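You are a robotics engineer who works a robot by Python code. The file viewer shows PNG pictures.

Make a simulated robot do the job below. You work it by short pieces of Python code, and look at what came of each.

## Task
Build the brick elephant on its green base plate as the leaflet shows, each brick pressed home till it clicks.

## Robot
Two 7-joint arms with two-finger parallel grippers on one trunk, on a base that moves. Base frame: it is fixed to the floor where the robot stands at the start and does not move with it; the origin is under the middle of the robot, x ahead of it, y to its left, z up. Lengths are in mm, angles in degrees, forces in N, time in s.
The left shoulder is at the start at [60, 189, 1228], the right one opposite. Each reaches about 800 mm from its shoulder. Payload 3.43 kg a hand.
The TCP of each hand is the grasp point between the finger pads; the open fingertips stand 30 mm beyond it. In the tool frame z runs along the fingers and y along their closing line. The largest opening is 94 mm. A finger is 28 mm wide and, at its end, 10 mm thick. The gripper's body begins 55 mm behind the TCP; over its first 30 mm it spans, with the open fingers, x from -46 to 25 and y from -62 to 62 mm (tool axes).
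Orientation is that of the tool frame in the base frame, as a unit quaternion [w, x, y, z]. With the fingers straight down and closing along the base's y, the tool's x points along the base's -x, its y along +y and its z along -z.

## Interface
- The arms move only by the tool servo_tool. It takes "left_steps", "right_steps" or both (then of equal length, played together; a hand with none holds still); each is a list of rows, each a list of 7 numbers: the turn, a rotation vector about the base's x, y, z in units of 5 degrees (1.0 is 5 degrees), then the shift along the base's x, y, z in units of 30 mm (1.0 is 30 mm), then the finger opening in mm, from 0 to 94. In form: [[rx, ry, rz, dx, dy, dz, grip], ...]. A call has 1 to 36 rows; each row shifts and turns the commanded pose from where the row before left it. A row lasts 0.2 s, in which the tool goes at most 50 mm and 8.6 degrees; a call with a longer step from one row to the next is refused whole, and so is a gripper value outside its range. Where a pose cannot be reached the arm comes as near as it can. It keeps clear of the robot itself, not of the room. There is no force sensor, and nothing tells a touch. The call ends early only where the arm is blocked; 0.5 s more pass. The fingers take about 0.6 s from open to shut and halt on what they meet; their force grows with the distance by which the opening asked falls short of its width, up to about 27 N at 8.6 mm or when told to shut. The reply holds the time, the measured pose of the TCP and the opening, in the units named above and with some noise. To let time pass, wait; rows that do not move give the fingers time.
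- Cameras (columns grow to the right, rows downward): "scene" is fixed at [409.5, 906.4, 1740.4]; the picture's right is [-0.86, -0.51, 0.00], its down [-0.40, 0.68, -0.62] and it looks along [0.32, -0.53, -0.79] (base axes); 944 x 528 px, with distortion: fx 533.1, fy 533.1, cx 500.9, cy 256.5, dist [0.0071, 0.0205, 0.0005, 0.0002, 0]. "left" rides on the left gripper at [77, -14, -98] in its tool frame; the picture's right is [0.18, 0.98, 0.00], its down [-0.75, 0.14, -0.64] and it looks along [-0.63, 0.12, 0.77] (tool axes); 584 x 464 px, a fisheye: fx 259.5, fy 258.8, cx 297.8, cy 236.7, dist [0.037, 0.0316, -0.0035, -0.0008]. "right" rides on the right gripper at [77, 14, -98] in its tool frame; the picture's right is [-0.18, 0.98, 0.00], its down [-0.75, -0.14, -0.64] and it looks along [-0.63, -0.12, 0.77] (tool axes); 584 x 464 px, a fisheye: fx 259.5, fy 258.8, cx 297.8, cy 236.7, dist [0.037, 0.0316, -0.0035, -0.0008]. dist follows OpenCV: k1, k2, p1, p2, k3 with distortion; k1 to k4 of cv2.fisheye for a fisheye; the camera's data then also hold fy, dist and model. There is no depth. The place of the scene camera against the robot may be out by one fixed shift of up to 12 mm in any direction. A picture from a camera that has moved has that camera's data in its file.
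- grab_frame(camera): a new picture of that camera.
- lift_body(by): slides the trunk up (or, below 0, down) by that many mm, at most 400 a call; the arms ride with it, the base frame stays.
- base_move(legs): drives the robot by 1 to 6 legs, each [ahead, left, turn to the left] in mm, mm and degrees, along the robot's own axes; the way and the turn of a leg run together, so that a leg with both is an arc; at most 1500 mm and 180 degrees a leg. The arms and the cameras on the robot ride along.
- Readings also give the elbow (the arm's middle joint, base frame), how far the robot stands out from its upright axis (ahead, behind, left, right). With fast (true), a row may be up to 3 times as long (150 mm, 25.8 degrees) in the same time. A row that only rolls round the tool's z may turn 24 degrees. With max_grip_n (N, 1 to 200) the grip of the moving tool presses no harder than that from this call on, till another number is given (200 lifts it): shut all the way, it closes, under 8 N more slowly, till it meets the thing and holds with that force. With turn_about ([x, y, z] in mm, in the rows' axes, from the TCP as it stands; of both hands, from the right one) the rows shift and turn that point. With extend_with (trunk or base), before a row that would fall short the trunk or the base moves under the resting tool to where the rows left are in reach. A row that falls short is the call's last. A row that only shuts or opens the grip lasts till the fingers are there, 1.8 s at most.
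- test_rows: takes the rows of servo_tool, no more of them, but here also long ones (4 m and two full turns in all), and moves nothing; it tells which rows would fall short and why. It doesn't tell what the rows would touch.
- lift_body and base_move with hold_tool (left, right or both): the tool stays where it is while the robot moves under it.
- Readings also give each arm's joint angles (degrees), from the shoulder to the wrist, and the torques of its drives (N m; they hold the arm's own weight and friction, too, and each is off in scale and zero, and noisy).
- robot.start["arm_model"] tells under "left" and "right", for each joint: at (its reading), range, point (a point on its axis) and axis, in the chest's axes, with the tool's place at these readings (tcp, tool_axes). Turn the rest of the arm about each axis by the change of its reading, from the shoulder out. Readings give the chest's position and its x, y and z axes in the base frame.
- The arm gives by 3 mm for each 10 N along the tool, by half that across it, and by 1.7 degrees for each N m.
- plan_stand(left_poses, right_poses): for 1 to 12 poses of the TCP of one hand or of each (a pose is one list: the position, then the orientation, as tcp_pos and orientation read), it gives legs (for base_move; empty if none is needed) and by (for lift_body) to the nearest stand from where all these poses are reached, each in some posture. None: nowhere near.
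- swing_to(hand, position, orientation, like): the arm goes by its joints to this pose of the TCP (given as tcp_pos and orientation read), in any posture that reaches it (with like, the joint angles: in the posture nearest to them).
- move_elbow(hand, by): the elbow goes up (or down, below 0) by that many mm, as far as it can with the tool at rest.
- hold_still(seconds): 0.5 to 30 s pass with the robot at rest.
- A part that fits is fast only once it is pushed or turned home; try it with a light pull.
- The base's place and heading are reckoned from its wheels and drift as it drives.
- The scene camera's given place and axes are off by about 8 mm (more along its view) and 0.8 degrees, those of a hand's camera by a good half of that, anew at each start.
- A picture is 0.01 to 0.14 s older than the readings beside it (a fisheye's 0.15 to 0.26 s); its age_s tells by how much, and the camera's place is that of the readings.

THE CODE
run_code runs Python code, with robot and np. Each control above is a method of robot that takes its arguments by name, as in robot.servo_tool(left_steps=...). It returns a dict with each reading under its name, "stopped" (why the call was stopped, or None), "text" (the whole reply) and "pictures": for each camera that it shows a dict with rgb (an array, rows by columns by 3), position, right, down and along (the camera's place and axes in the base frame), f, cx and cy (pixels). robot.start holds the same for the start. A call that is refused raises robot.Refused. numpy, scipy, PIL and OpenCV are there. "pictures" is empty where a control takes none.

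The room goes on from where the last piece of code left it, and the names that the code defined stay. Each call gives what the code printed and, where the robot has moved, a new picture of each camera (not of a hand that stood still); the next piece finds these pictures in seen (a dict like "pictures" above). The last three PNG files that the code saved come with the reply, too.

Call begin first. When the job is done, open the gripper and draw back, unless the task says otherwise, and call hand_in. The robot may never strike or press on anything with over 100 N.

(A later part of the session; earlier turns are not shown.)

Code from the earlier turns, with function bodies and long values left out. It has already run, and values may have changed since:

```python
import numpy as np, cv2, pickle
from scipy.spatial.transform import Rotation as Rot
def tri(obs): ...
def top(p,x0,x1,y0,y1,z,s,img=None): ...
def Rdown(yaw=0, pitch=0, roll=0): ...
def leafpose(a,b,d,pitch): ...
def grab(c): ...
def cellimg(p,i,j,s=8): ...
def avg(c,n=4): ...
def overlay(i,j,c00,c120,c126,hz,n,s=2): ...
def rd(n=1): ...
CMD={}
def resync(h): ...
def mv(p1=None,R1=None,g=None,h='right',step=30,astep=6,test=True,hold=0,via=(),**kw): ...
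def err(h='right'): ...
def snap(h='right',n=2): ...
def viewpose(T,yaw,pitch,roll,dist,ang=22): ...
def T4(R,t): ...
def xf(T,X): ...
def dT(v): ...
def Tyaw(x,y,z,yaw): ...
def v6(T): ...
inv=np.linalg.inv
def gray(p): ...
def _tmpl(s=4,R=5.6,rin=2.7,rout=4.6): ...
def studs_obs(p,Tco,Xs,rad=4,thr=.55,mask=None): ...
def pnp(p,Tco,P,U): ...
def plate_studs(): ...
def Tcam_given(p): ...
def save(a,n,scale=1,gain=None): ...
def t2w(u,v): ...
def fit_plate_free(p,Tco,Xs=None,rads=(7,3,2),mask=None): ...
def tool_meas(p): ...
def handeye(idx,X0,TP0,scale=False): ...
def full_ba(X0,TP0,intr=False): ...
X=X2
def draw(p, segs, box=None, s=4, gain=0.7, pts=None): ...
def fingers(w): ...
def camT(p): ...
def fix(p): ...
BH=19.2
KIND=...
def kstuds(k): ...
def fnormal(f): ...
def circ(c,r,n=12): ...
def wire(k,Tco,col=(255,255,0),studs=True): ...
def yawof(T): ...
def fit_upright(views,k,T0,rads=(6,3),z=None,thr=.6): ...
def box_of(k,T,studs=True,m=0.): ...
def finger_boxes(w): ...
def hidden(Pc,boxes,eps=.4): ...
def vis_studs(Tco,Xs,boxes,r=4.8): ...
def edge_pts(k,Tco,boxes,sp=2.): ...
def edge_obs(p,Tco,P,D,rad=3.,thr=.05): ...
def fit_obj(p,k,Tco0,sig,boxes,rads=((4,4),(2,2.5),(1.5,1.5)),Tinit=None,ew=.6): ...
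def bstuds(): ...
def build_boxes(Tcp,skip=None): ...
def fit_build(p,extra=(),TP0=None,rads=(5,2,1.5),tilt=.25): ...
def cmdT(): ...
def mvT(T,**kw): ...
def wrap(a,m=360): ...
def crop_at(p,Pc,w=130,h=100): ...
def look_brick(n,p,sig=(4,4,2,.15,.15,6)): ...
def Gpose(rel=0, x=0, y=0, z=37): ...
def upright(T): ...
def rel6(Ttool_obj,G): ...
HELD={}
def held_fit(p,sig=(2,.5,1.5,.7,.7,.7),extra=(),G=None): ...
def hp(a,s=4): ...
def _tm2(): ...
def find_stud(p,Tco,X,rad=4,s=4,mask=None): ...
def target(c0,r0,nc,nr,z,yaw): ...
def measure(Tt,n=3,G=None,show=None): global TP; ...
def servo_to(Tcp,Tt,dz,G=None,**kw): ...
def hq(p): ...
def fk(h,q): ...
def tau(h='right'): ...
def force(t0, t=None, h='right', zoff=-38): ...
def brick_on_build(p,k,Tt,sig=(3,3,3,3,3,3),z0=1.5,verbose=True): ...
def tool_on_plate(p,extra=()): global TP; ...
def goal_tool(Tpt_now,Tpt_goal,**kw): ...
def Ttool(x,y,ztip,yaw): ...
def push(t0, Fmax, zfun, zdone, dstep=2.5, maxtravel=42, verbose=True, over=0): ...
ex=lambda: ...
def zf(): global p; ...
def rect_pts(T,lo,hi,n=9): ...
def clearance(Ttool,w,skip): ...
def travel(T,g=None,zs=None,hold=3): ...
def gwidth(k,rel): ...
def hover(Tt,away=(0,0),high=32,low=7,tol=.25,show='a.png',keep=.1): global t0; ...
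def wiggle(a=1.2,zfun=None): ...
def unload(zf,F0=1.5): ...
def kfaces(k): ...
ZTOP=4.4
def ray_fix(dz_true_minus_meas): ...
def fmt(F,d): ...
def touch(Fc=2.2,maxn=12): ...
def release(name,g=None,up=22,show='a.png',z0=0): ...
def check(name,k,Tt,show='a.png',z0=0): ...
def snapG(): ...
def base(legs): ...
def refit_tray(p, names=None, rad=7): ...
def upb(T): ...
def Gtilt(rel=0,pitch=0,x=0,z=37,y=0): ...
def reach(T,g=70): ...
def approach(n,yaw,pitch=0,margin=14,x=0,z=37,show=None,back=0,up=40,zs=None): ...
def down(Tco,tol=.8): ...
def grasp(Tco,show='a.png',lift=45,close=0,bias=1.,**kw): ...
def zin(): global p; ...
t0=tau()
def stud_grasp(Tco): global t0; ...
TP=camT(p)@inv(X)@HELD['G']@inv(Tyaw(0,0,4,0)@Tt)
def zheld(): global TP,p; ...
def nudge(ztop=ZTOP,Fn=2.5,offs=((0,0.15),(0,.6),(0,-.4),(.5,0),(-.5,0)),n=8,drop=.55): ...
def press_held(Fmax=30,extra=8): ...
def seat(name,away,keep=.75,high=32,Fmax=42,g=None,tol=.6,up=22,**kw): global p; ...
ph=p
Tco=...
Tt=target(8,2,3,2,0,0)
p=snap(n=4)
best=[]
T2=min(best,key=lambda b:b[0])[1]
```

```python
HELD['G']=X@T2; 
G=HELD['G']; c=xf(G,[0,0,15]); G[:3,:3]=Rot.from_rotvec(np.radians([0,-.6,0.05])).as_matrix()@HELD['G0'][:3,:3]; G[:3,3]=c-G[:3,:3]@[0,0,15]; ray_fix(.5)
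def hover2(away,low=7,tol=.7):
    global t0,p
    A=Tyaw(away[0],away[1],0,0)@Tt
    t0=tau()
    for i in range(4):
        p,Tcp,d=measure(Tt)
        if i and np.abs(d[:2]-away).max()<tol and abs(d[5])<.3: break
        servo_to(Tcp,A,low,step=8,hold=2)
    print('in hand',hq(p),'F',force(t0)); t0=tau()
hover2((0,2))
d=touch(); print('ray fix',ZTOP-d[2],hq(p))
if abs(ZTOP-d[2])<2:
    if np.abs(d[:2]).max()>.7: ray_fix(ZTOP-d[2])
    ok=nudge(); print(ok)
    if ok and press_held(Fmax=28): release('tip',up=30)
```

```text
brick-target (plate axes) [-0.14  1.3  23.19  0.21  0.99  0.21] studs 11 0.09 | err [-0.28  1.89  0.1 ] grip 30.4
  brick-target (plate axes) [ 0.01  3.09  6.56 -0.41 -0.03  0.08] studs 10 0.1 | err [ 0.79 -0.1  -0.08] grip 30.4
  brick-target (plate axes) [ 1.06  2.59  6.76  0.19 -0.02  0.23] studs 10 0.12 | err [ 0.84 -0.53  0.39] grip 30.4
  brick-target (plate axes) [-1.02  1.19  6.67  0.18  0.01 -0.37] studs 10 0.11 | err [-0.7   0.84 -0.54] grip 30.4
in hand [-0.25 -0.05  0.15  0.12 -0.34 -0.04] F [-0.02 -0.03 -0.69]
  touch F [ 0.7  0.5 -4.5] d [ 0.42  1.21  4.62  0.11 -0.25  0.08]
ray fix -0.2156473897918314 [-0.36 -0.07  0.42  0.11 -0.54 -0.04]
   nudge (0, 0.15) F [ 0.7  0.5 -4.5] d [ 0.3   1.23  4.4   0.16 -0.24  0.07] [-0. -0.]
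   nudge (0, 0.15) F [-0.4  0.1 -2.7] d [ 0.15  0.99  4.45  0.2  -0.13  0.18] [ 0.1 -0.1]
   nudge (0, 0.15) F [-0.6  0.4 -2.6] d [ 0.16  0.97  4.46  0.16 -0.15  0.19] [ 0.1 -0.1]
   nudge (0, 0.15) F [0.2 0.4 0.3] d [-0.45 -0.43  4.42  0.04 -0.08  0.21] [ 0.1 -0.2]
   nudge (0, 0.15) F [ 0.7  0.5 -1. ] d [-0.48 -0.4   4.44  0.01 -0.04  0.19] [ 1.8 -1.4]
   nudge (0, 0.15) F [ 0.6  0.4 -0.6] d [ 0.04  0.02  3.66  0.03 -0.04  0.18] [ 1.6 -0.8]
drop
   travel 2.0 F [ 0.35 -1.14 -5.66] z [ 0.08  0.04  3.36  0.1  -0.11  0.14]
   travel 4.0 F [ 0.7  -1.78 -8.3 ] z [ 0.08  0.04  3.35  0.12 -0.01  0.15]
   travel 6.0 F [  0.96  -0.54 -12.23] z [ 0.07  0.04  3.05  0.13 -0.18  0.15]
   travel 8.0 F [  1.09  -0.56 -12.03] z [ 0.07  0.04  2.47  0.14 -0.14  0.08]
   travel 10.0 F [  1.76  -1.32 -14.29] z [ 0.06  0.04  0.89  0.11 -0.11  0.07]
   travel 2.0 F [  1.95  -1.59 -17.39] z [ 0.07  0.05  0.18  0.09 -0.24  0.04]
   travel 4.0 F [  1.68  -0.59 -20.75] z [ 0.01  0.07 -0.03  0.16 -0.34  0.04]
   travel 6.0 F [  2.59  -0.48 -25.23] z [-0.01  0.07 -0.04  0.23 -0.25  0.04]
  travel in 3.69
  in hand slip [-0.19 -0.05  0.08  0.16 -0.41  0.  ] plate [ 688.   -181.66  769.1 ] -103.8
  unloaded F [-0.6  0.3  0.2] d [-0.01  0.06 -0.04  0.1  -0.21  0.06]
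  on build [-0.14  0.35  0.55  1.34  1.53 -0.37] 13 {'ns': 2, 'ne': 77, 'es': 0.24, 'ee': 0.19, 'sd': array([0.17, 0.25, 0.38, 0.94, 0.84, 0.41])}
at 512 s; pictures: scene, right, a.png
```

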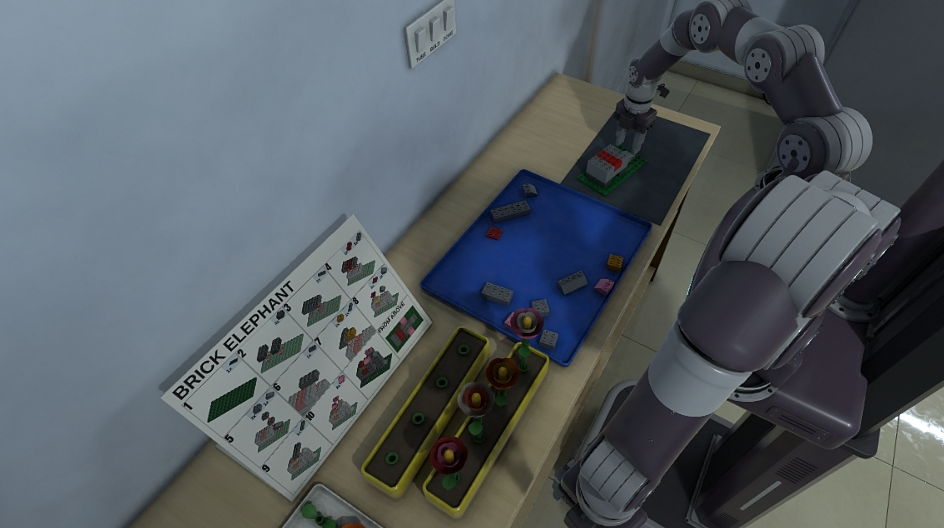

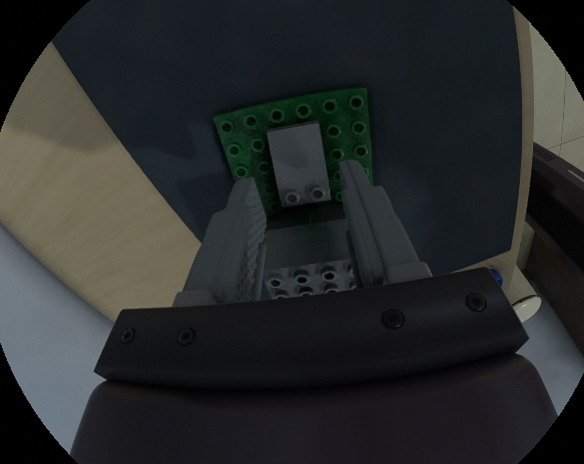

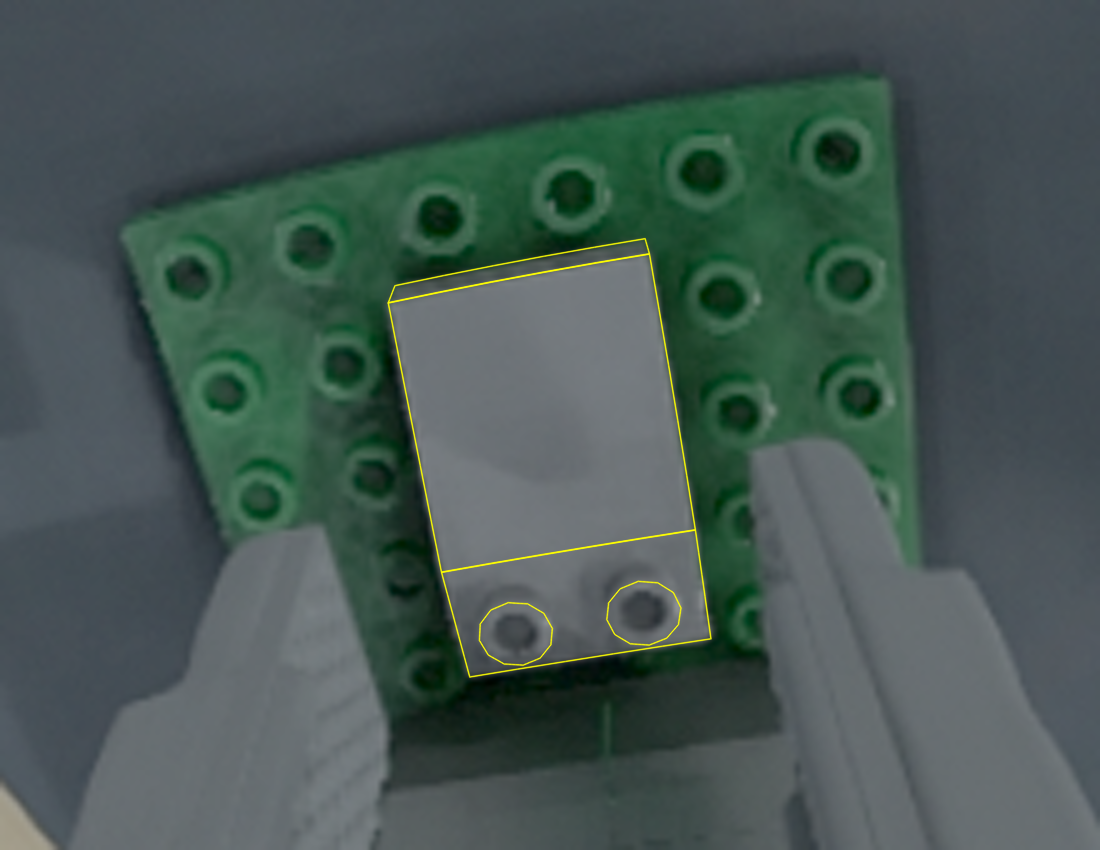

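```python
lib18=r'''
def regrip_check(p,thr=1.3):
    best=[]
    for dz in (0,2.5,5):
        Gi=HELD['G'].copy(); Gi[2,3]+=dz
        T2,i2=fit_obj(p,HELD['k'],inv(X)@Gi,(2,.3,2,.3,.7,.3),finger_boxes(p['grip']),rads=((3,3),(2,2),(1.5,1.5)))
        best.append((-i2['ns']+(i2['ee'] or 3)+(i2['es'] if i2['es'] is not None else 3)+.05*dz,X@T2,i2))
    _,G,i2=min(best,key=lambda b:b[0]); d=rel6(G,HELD['G']); print('  in hand now',d,i2['ns'],i2['es'],i2['ee'])
    c=xf(G,[0,0,15])-X[:3,3]; perp=d[:3]-c*(d[:3]@c)/(c@c)
    if np.linalg.norm(perp)>.7:
        print('  SHIFTED in hand',perp); HELD['G']=G; snapG(); ray_fix(.6)
def hover(Tt,away=(0,0),high=32,low=7.5,tol=.25,show=None,keep=.1):
    global t0
    A=lambda s:Tyaw(away[0]*s,away[1]*s,0,0)@Tt
    travel(TP@Tyaw(0,0,high+3,0)@A(1)@inv(HELD['G']))
    p,Tcp,d=measure(Tt); regrip_check(p)
    servo_to(Tcp,A(1),high-5,hold=2); p,Tcp,d=measure(Tt)
    t0=tau()
    servo_to(Tcp,A(1),low+.5,step=8,hold=2); p,Tcp,d=measure(Tt,show=show)
    if d[2]>low+3.5 or force(t0)[2]<-2.5: raise RuntimeError('caught on the way down %s'%force(t0))
    for i in range(4):
        if np.abs(d[:2]-np.array(away)*keep).max()<tol and abs(d[5])<.35 and np.abs(d[3:5]).max()<.5: break
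        servo_to(Tcp,A(keep),low,hold=2); p,Tcp,d=measure(Tt,show=show)
    if force(t0)[2]<-2.5: raise RuntimeError('early contact %s'%force(t0))
    t0=tau(); return p,Tcp,d
'''
open('lib18.py','w').write(lib18); exec(lib18)
p,Tco,info=approach('qa',42,z=36.5,x=6); grasp(Tco,show='b.png')
Tt=target(8,2,2,2,BH,180+HELD['rel'])
p,Tcp,d=hover(Tt,away=(0,2),keep=1,tol=.7,high=25,show='a.png')
```

```text
qa rel 0 tool [643.45 328.4  799.97] 42.234959733832206 clear ([(21.2, 'p1'), (24.5, 'qb')], array([610.91, 294.56]), array([676.  , 362.24]))
  hover [ 1.76 -0.95 40.32  0.26  0.11  0.78] {'ns': 4, 'ne': 75, 'es': 0.18, 'ee': 0.21, 'sd': array([0.16, 0.08, 0.42, 0.15, 0.23, 0.26])}
  down [-0.64 -0.51 -0.75  0.3  -0.43  0.14] 4 75 0.23
  held 30.7 [-1.59 -0.06  0.02  0.09  0.38  0.37] {'ns': 4, 'ne': 51, 'es': 0.35, 'ee': 0.27, 'sd': array([0.16, 0.11, 0.32, 0.25, 0.34, 0.26])}
  brick-target (plate axes) [-2.22 -0.08 28.84 -0.18  0.19  0.19] studs 23 0.12 | err [-1.24  2.95  1.59] grip 30.7
  in hand now [-0.48 -0.01  0.72  0.02  0.3   0.28] 4 0.46 0.31
  brick-target (plate axes) [ 0.72  2.27 20.48 -0.22  0.12  0.18] studs 16 0.1 | err [-1.15  2.01  1.64] grip 30.7
  brick-target (plate axes) [ 0.04  2.98  7.82 -0.12 -0.13  0.17] studs 15 0.12 | err [-0.12  1.22  1.04] grip 30.7
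  brick-target (plate axes) [ 0.07  2.1   8.05  0.27  0.15 -0.33] studs 15 0.1 | err [0.4  0.3  1.45] grip 30.7
at 534 s; pictures: scene, right, b.png, a.png
```

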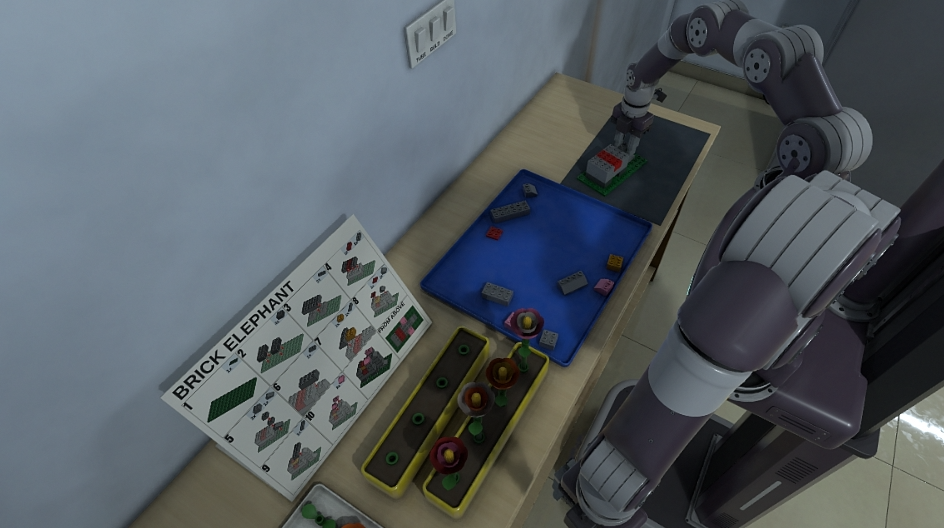

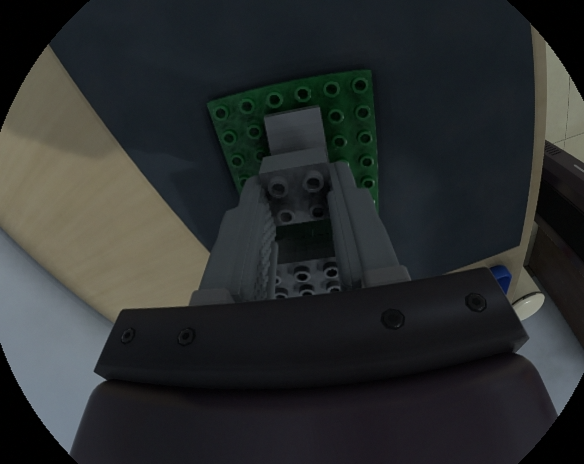

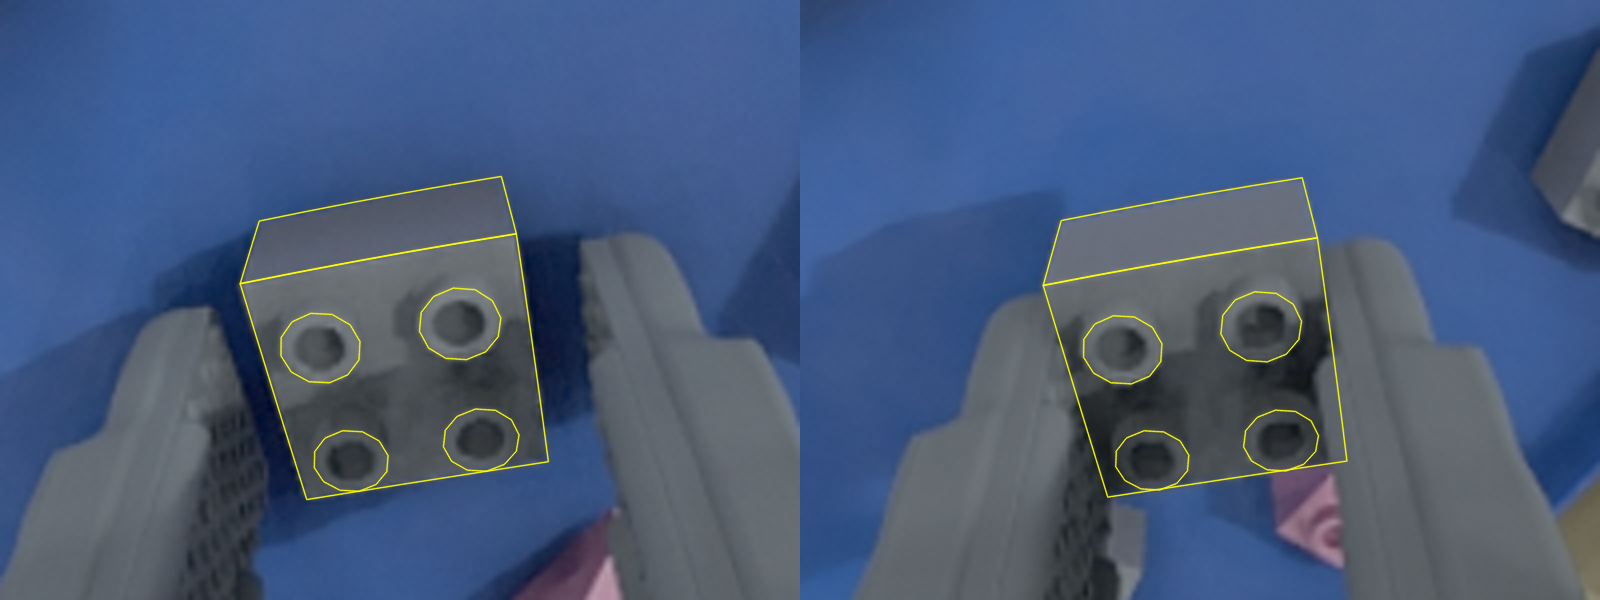

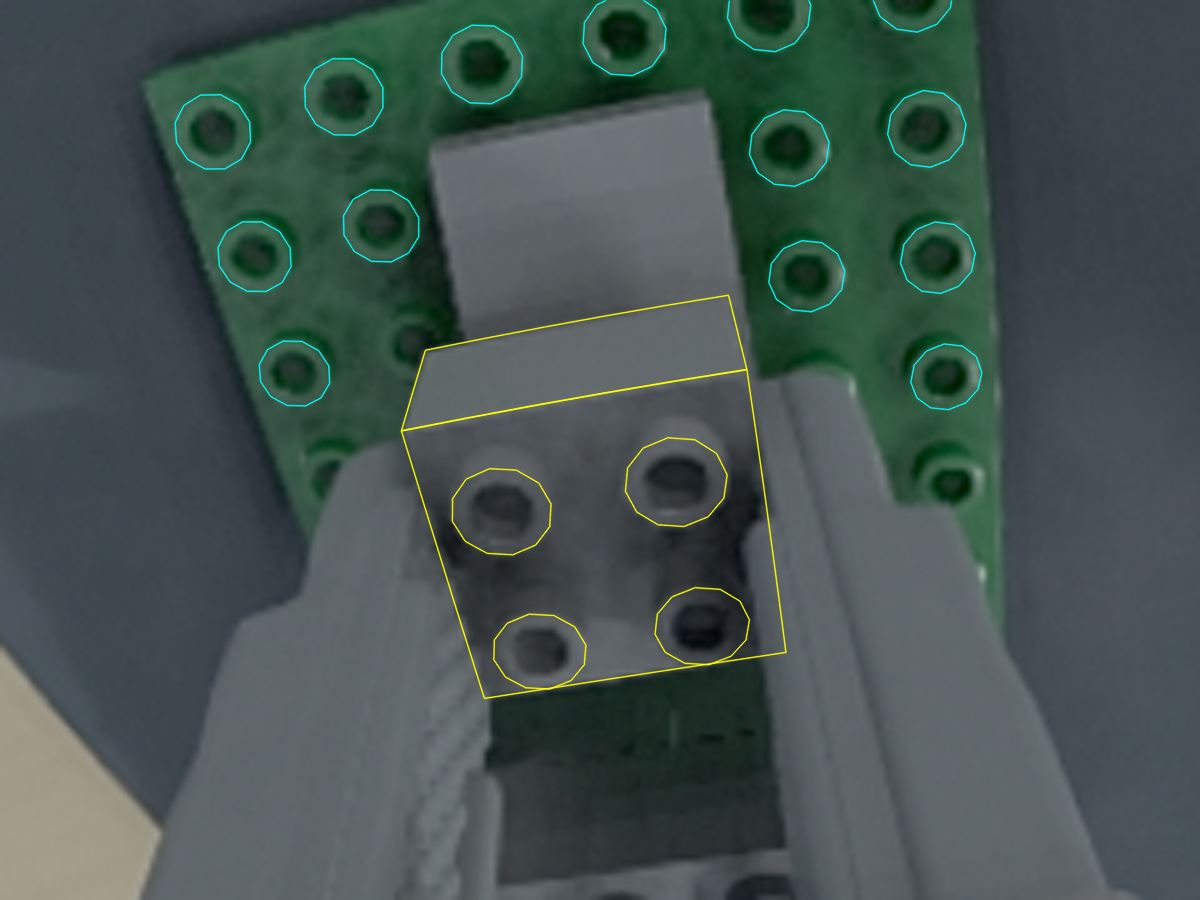

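```python
def finish(name,Fmax,extra=8,g=None,up=22,**kw):
    d=touch(); print('ray fix',ZTOP-d[2])
    if abs(ZTOP-d[2])>2.4: raise RuntimeError('unexpected contact height')
    if np.abs(d[:2]).max()>.7: ray_fix(ZTOP-d[2]); ok=nudge(**kw)
    else: ok=nudge(ztop=d[2],**kw)
    print(ok)
    if ok and press_held(Fmax=Fmax,extra=extra): release(name,g=g,up=up)
finish('trunk1',16,extra=7,Fn=2)
```

```text
touch F [ 0.1 -1.1 -4. ] d [-0.15  1.89  4.19  0.14  0.23 -0.31]
ray fix 0.21431016255671942
   nudge (0, 0.15) F [ 0.1 -1.1 -4. ] d [-0.02  1.87  4.4   0.13  0.25 -0.31] [ 0. -0.]
   nudge (0, 0.15) F [-0.5 -0.  -4.2] d [ 0.    1.85  4.47  0.31  0.21 -0.33] [0.  0.1]
   nudge (0, 0.15) F [-0.7  0.1 -4. ] d [-0.12  1.92  4.48  0.29  0.11  0.14] [-0.1  0.1]
   nudge (0, 0.15) F [-0.3 -0.1 -0.4] d [-0.23  0.92  4.39  0.29  0.23  0.2 ] [-0.8  1.4]
   nudge (0, 0.15) F [-0.1 -0.2 -0.3] d [0.02 0.02 3.52 0.29 0.2  0.21] [0.1 1.5]
drop
   travel 2.0 F [-0.37 -0.09 -4.19] z [0.02 0.   3.14 0.39 0.16 0.19]
   travel 4.0 F [-0.66  0.19 -3.84] z [-0.01  0.03  2.62  0.46  0.13  0.17]
   travel 6.0 F [-1.43 -1.29 -6.12] z [0.11 0.07 1.16 0.35 0.28 0.2 ]
   travel 8.0 F [-1.96 -1.46 -9.71] z [0.07 0.08 0.37 0.34 0.33 0.19]
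   travel 2.0 F [ -1.75  -2.11 -14.63] z [0.04 0.07 0.28 0.26 0.29 0.19]
   travel 4.0 F [  0.47  -0.86 -18.54] z [0.02 0.08 0.25 0.18 0.23 0.18]
  travel in 3.26
  in hand slip [-0.52 -0.14  0.7   0.27  0.21  0.4 ] plate [ 686.57 -181.53  768.88] -103.8
  unloaded F [-0.6  0.4 -0.1] d [0.02 0.09 0.31 0.13 0.08 0.32]
  on build [-0.18  0.25  0.3   1.1   0.34  0.11] 19 {'ns': 4, 'ne': 75, 'es': 0.34, 'ee': 0.24, 'sd': array([0.16, 0.16, 0.36, 0.45, 0.41, 0.27])}
at 545 s; pictures: scene, right, a.png
```

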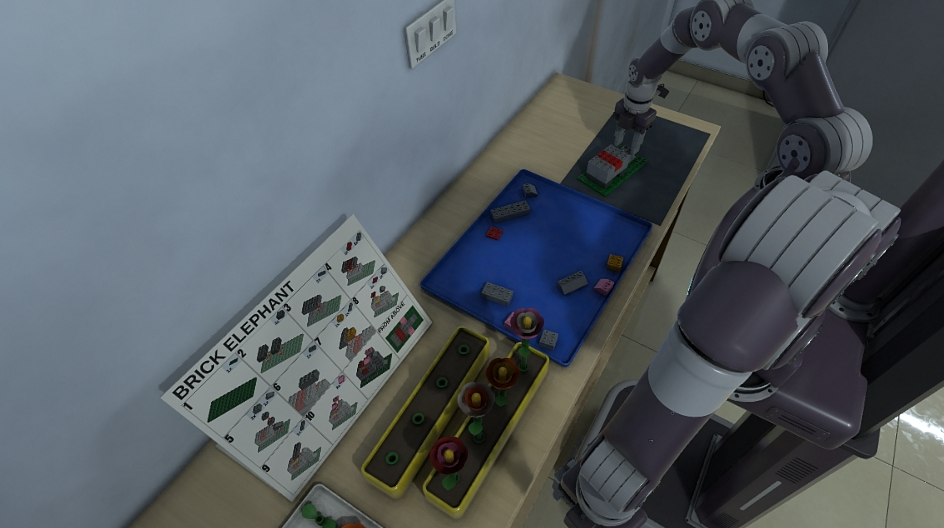

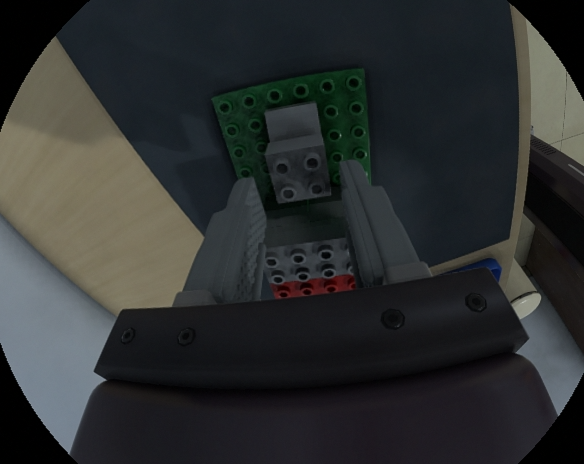

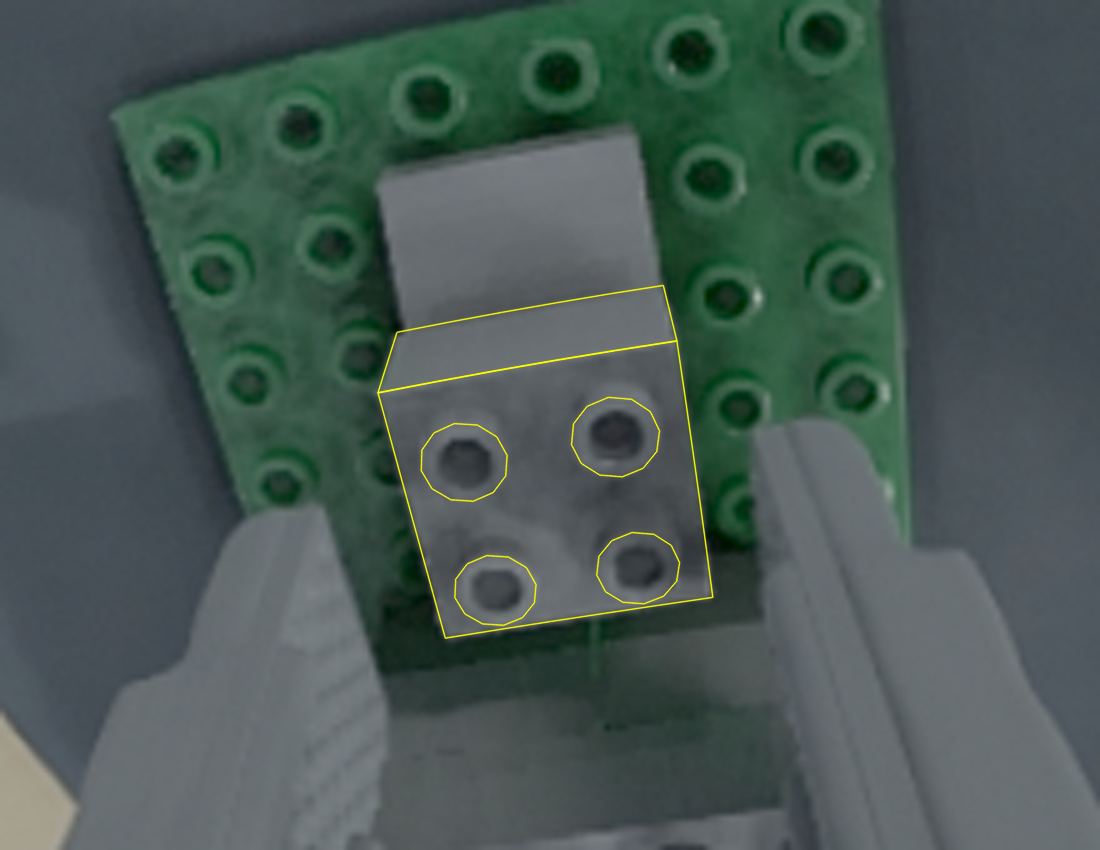

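```python
travel(T4(Rdown(95),[660,310,935]),g=94); pa=snap()
mv([570,310,935],hold=3); pb=snap()
mv([600,330,870],hold=3); pc=snap()
save(pa['rgb'][:310,100:500],'a.png',3,.6); save(pb['rgb'][:310,100:500],'b.png',3,.6)
save(top(fix(pc),510,720,330,470,776,5),'c.png',gain=.6)
```

```text
at 555 s; pictures: scene, right, a.png, b.png, c.png
```

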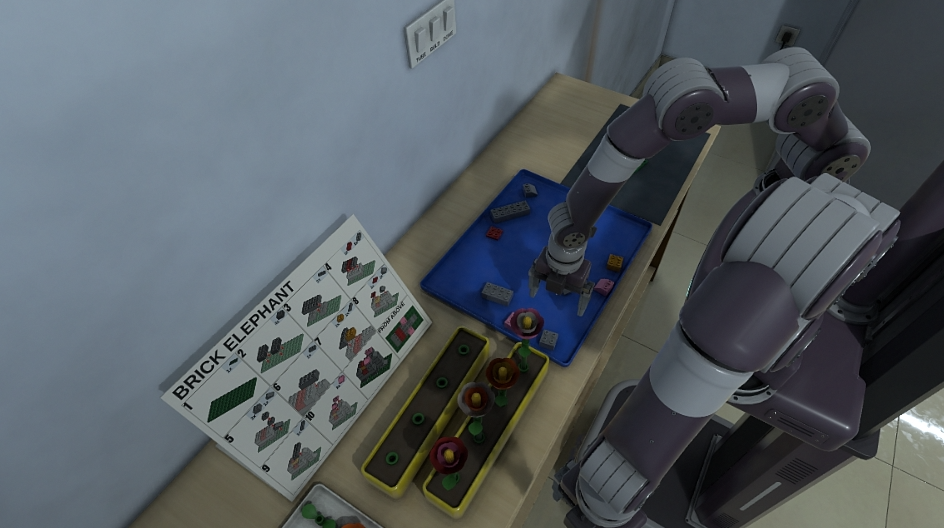

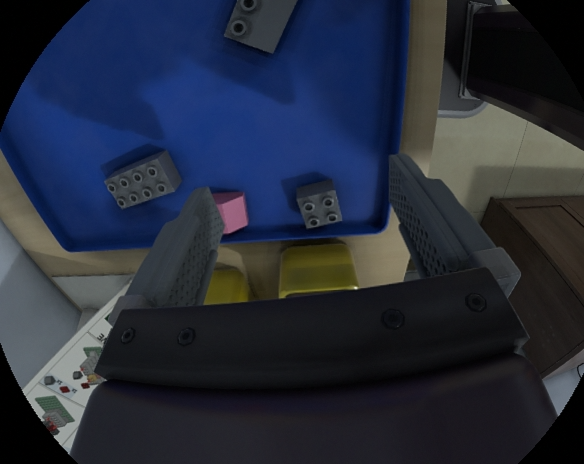

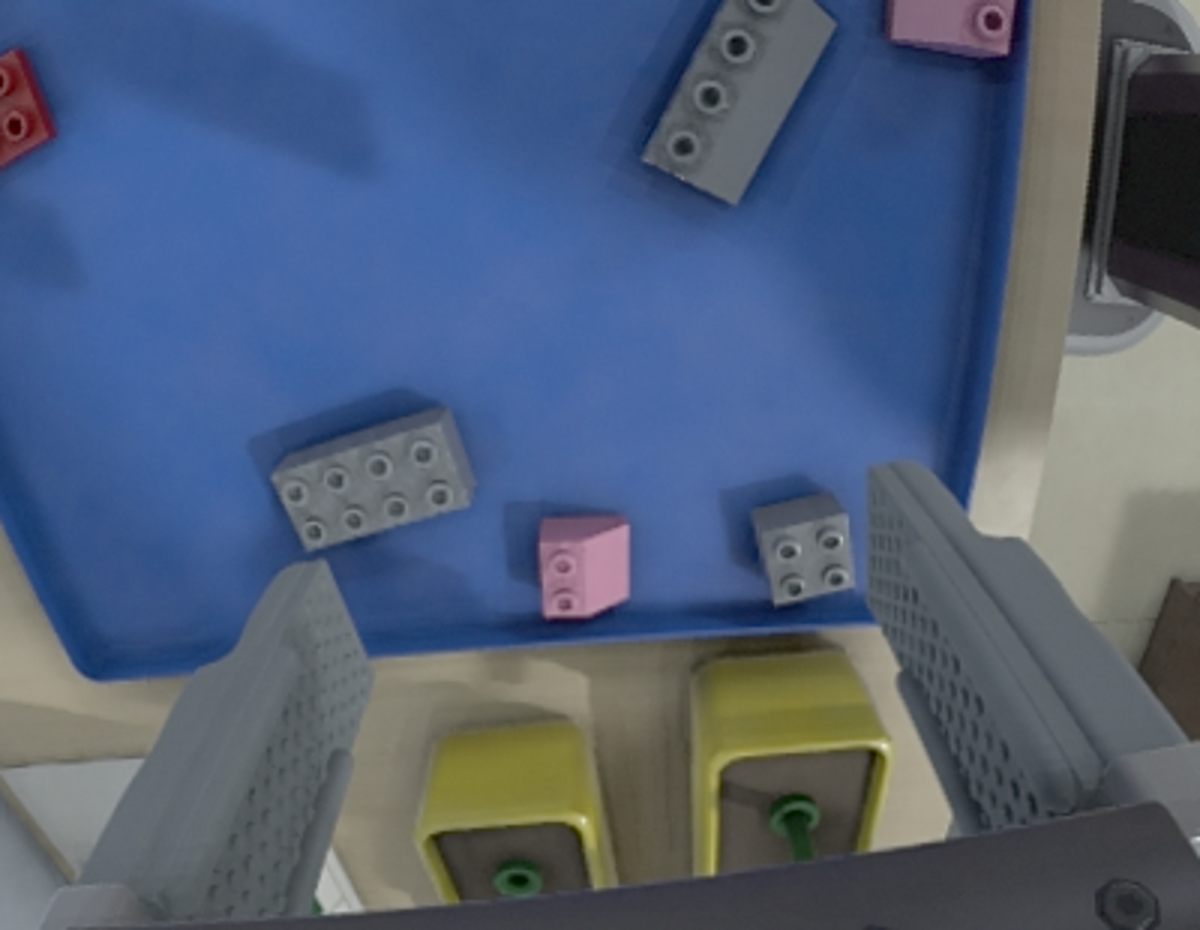

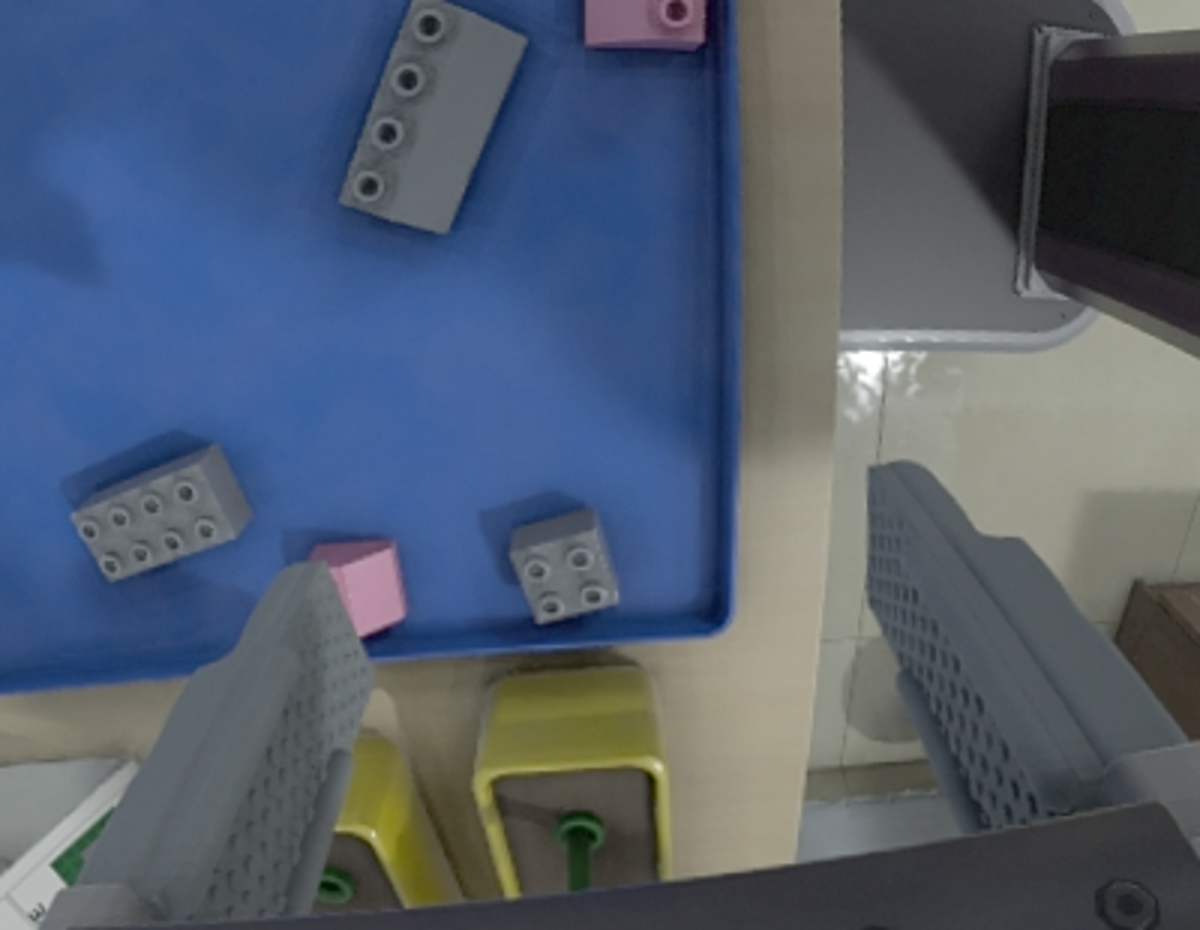

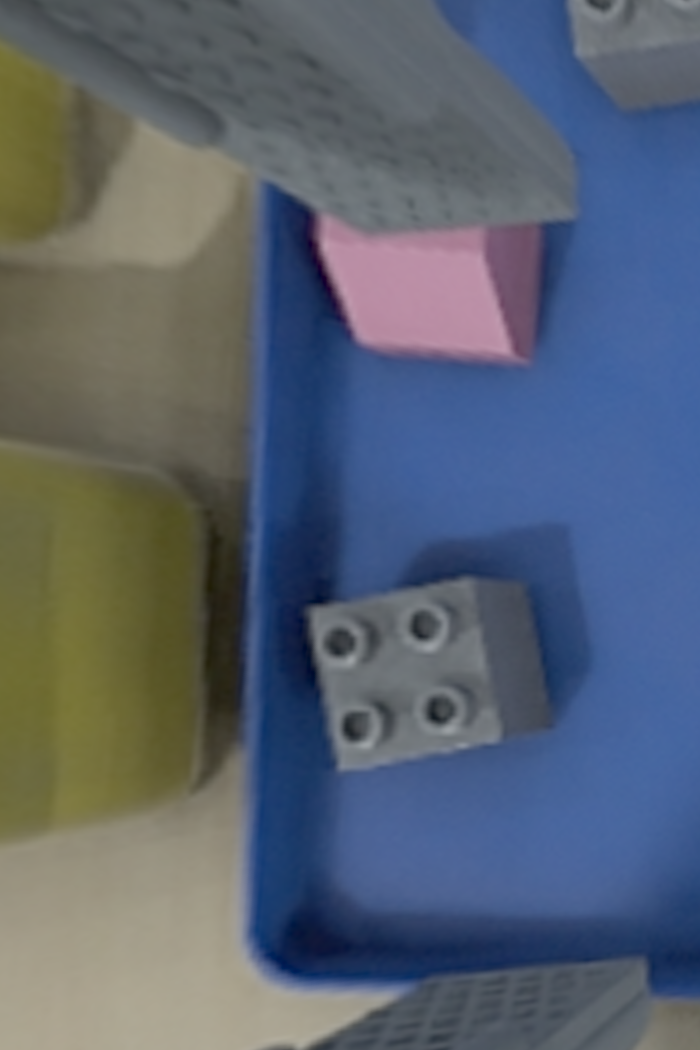

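```python
A,B=fix(pa),fix(pb)
print('stem base',tri([(A,np.array([100+793/3,813/3])),(B,np.array([100+580/3,830/3]))]))
print('planter top corner',tri([(A,np.array([100+712/3,757/3])),(B,np.array([100+483/3,772/3]))]))
p,Tco,info=approach('qb',100,pitch=8,z=37,x=3,zs=870); grasp(Tco,show='b.png')
mv(CMD['right'][0]+[20,-90,40])
```

```text
stem base (array([591.36, 485.93, 814.26]), [array([-0. , -0.3]), array([0. , 0.3])])
planter top corner (array([625.82, 450.66, 812.19]), [array([-0. , -0.6]), array([0. , 0.6])])
qb rel -90 tool [587.49 383.48 798.84] 100.87622414031932 clear ([(31.4, 'p1'), (87.9, 'g3')], array([551.67, 367.74]), array([621.72, 407.43]))
  hover [ 7.9  -0.13 39.07  0.28 -0.1   0.27] {'ns': 4, 'ne': 76, 'es': 0.2, 'ee': 0.3, 'sd': array([0.08, 0.21, 0.38, 0.18, 0.16, 0.27])}
  down [-0.24  0.14 -1.4   0.24 -0.13  0.7 ] 4 75 0.23
  down [-0.33  0.53 -0.08  0.2  -0.05 -0.25] 4 76 0.23
  held 30.2 [-0.09 -0.    0.44 -0.03 -0.01  0.04] {'ns': 4, 'ne': 49, 'es': 0.3, 'ee': 0.23, 'sd': array([0.1 , 0.18, 0.24, 0.23, 0.24, 0.2 ])}
at 563 s; pictures: scene, right, b.png
```

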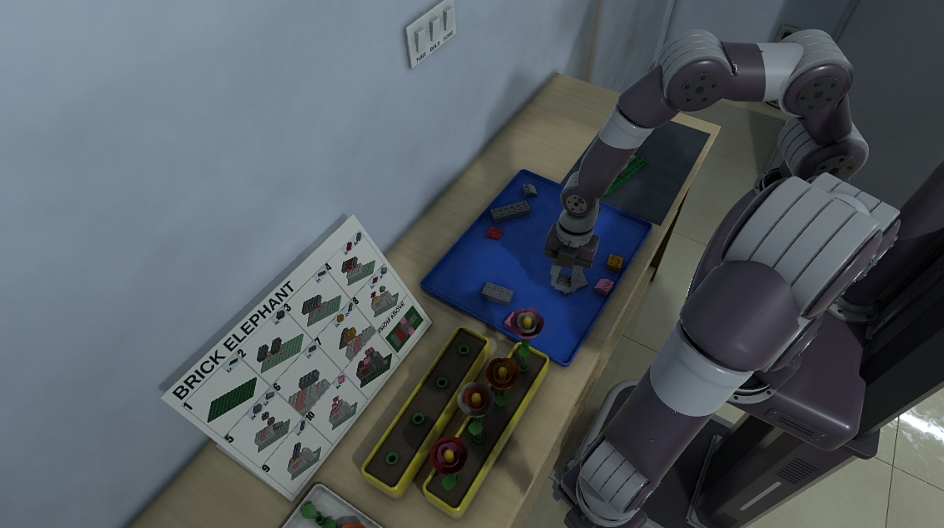

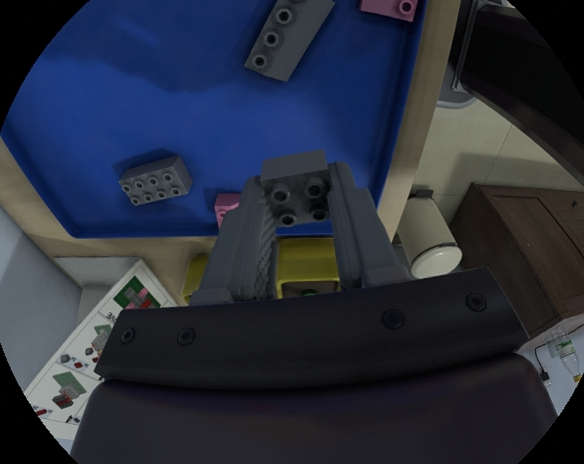

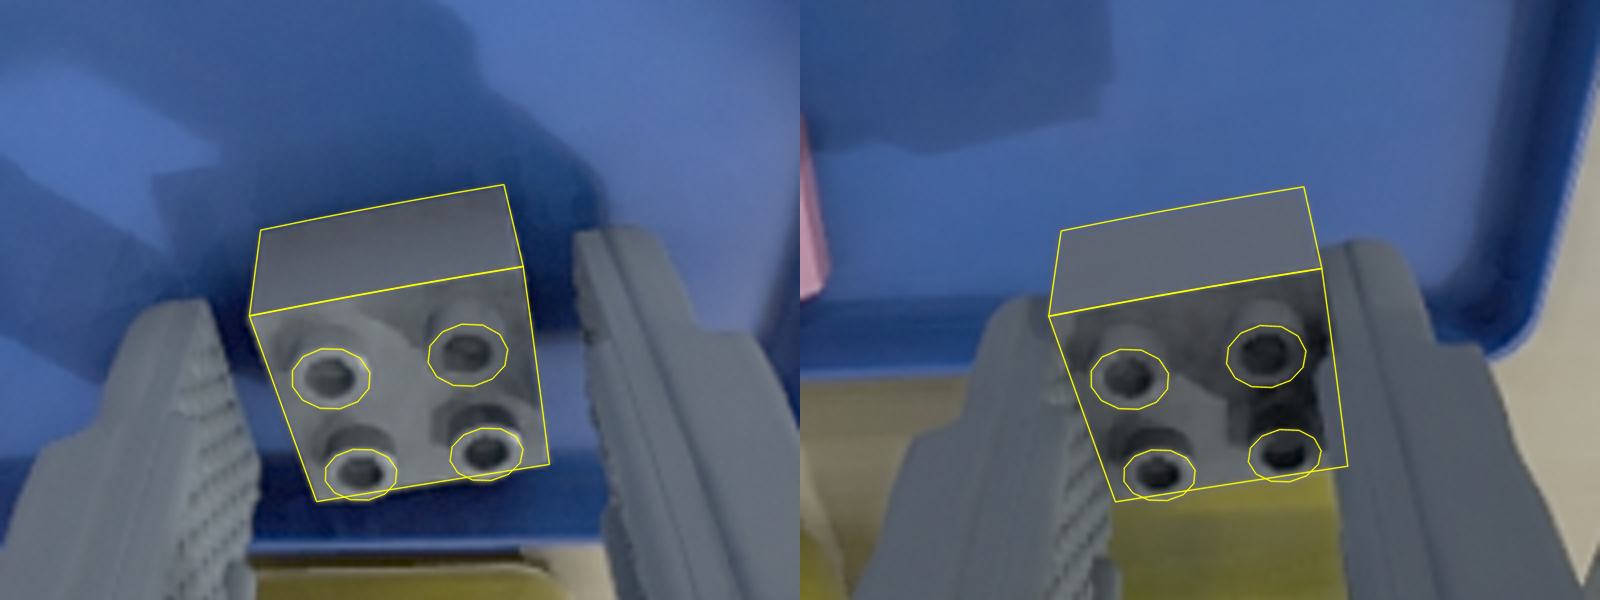

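```python
def ray_fix(dz):
    G=HELD['G'].copy(); c=xf(G,[0,0,KIND[HELD['k']][2]*.8])-X[:3,3]
    G[:3,3]+=c/(c@G[:3,2])*dz; HELD['G']=G
Tt=target(8,2,2,2,2*BH,180+HELD['rel'])
p,Tcp,d=hover(Tt,away=(0,2),keep=1,tol=.7,high=25)
finish('trunk2',19,extra=5,Fn=2)
```

```text
brick-target (plate axes) [-2.03 -0.3  29.03 -0.12  0.27  0.58] studs 33 0.12 | err [-1.65  2.11 -0.57] grip 30.2
  in hand now [-0.46 -0.15  0.97  0.23  0.2   0.01] 4 0.43 0.35
  brick-target (plate axes) [ 0.97  1.47 19.68  0.02  0.14 -0.24] studs 27 0.11 | err [-0.15  1.12  0.44] grip 30.2
  brick-target (plate axes) [ 0.11  2.22  9.41 -0.03  0.14  0.29] studs 23 0.1 | err [-1.06  0.93  0.32] grip 30.2
  touch F [-0.5 -1.1 -4.4] d [-0.25  3.44  4.13 -0.01  0.2   0.24]
ray fix 0.2708759737375619
   nudge (0, 0.15) F [-0.5 -1.1 -4.4] d [-0.03  3.41  4.4  -0.01  0.2   0.23] [-0.  0.]
   nudge (0, 0.15) F [-1.4 -0.6 -4. ] d [-0.    3.41  4.38  0.08  0.22  0.22] [0.1 0. ]
   nudge (0, 0.15) F [-1.4 -0.4 -1.9] d [0.44 2.86 4.47 0.12 0.16 0.21] [-0.7 -0.8]
   nudge (0, 0.15) F [-1.2  0.2 -2.9] d [-0.11  1.69  4.43  0.17  0.02 -0.3 ] [-0.9 -0.6]
   nudge (0, 0.15) F [-0.2 -0.  -0.1] d [-0.13  0.97  4.36  0.18  0.13 -0.29] [-0.5 -1.5]
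   nudge (0, 0.15) F [-0.9  0.2 -1.5] d [ 0.08 -0.05  4.12  0.01  0.19 -0.31] [ 0.5 -2.1]
   nudge (0, 0.15) F [-0.1  1.1 -2.3] d [ 0.14 -0.17  3.61  0.14  0.03  0.13] [-0.1 -0.7]
drop
   travel 2.0 F [ 0.47  1.45 -4.13] z [ 0.12 -0.2   3.61  0.19 -0.02  0.14]
   travel 4.0 F [ 1.65 -0.09 -8.25] z [ 0.16 -0.11  3.18  0.04  0.09  0.19]
   travel 6.0 F [ 1.59 -0.81 -9.09] z [ 0.15 -0.1   1.91  0.12  0.09  0.18]
   travel 8.0 F [ -0.02  -0.53 -12.46] z [ 0.22 -0.15  0.23  0.31  0.09  0.15]
   travel 2.0 F [ -0.14  -1.57 -17.03] z [ 0.21 -0.16  0.22  0.3   0.11  0.16]
   travel 4.0 F [  0.6   -2.09 -21.97] z [ 0.2  -0.16  0.2   0.27  0.11  0.15]
  travel in 3.43
  in hand slip [-0.33 -0.08  0.89  0.08  0.46  0.01] plate [ 683.85 -182.11  768.78] -103.9
  unloaded F [-1.1  0.7 -0.3] d [ 0.18 -0.2   0.22  0.31  0.03  0.14]
  on build [-0.34  0.25 -0.28  1.19  0.46 -0.2 ] 30 {'ns': 4, 'ne': 65, 'es': 0.36, 'ee': 0.31, 'sd': array([0.17, 0.31, 0.34, 0.54, 0.44, 0.28])}
at 584 s; pictures: scene, right, a.png
```

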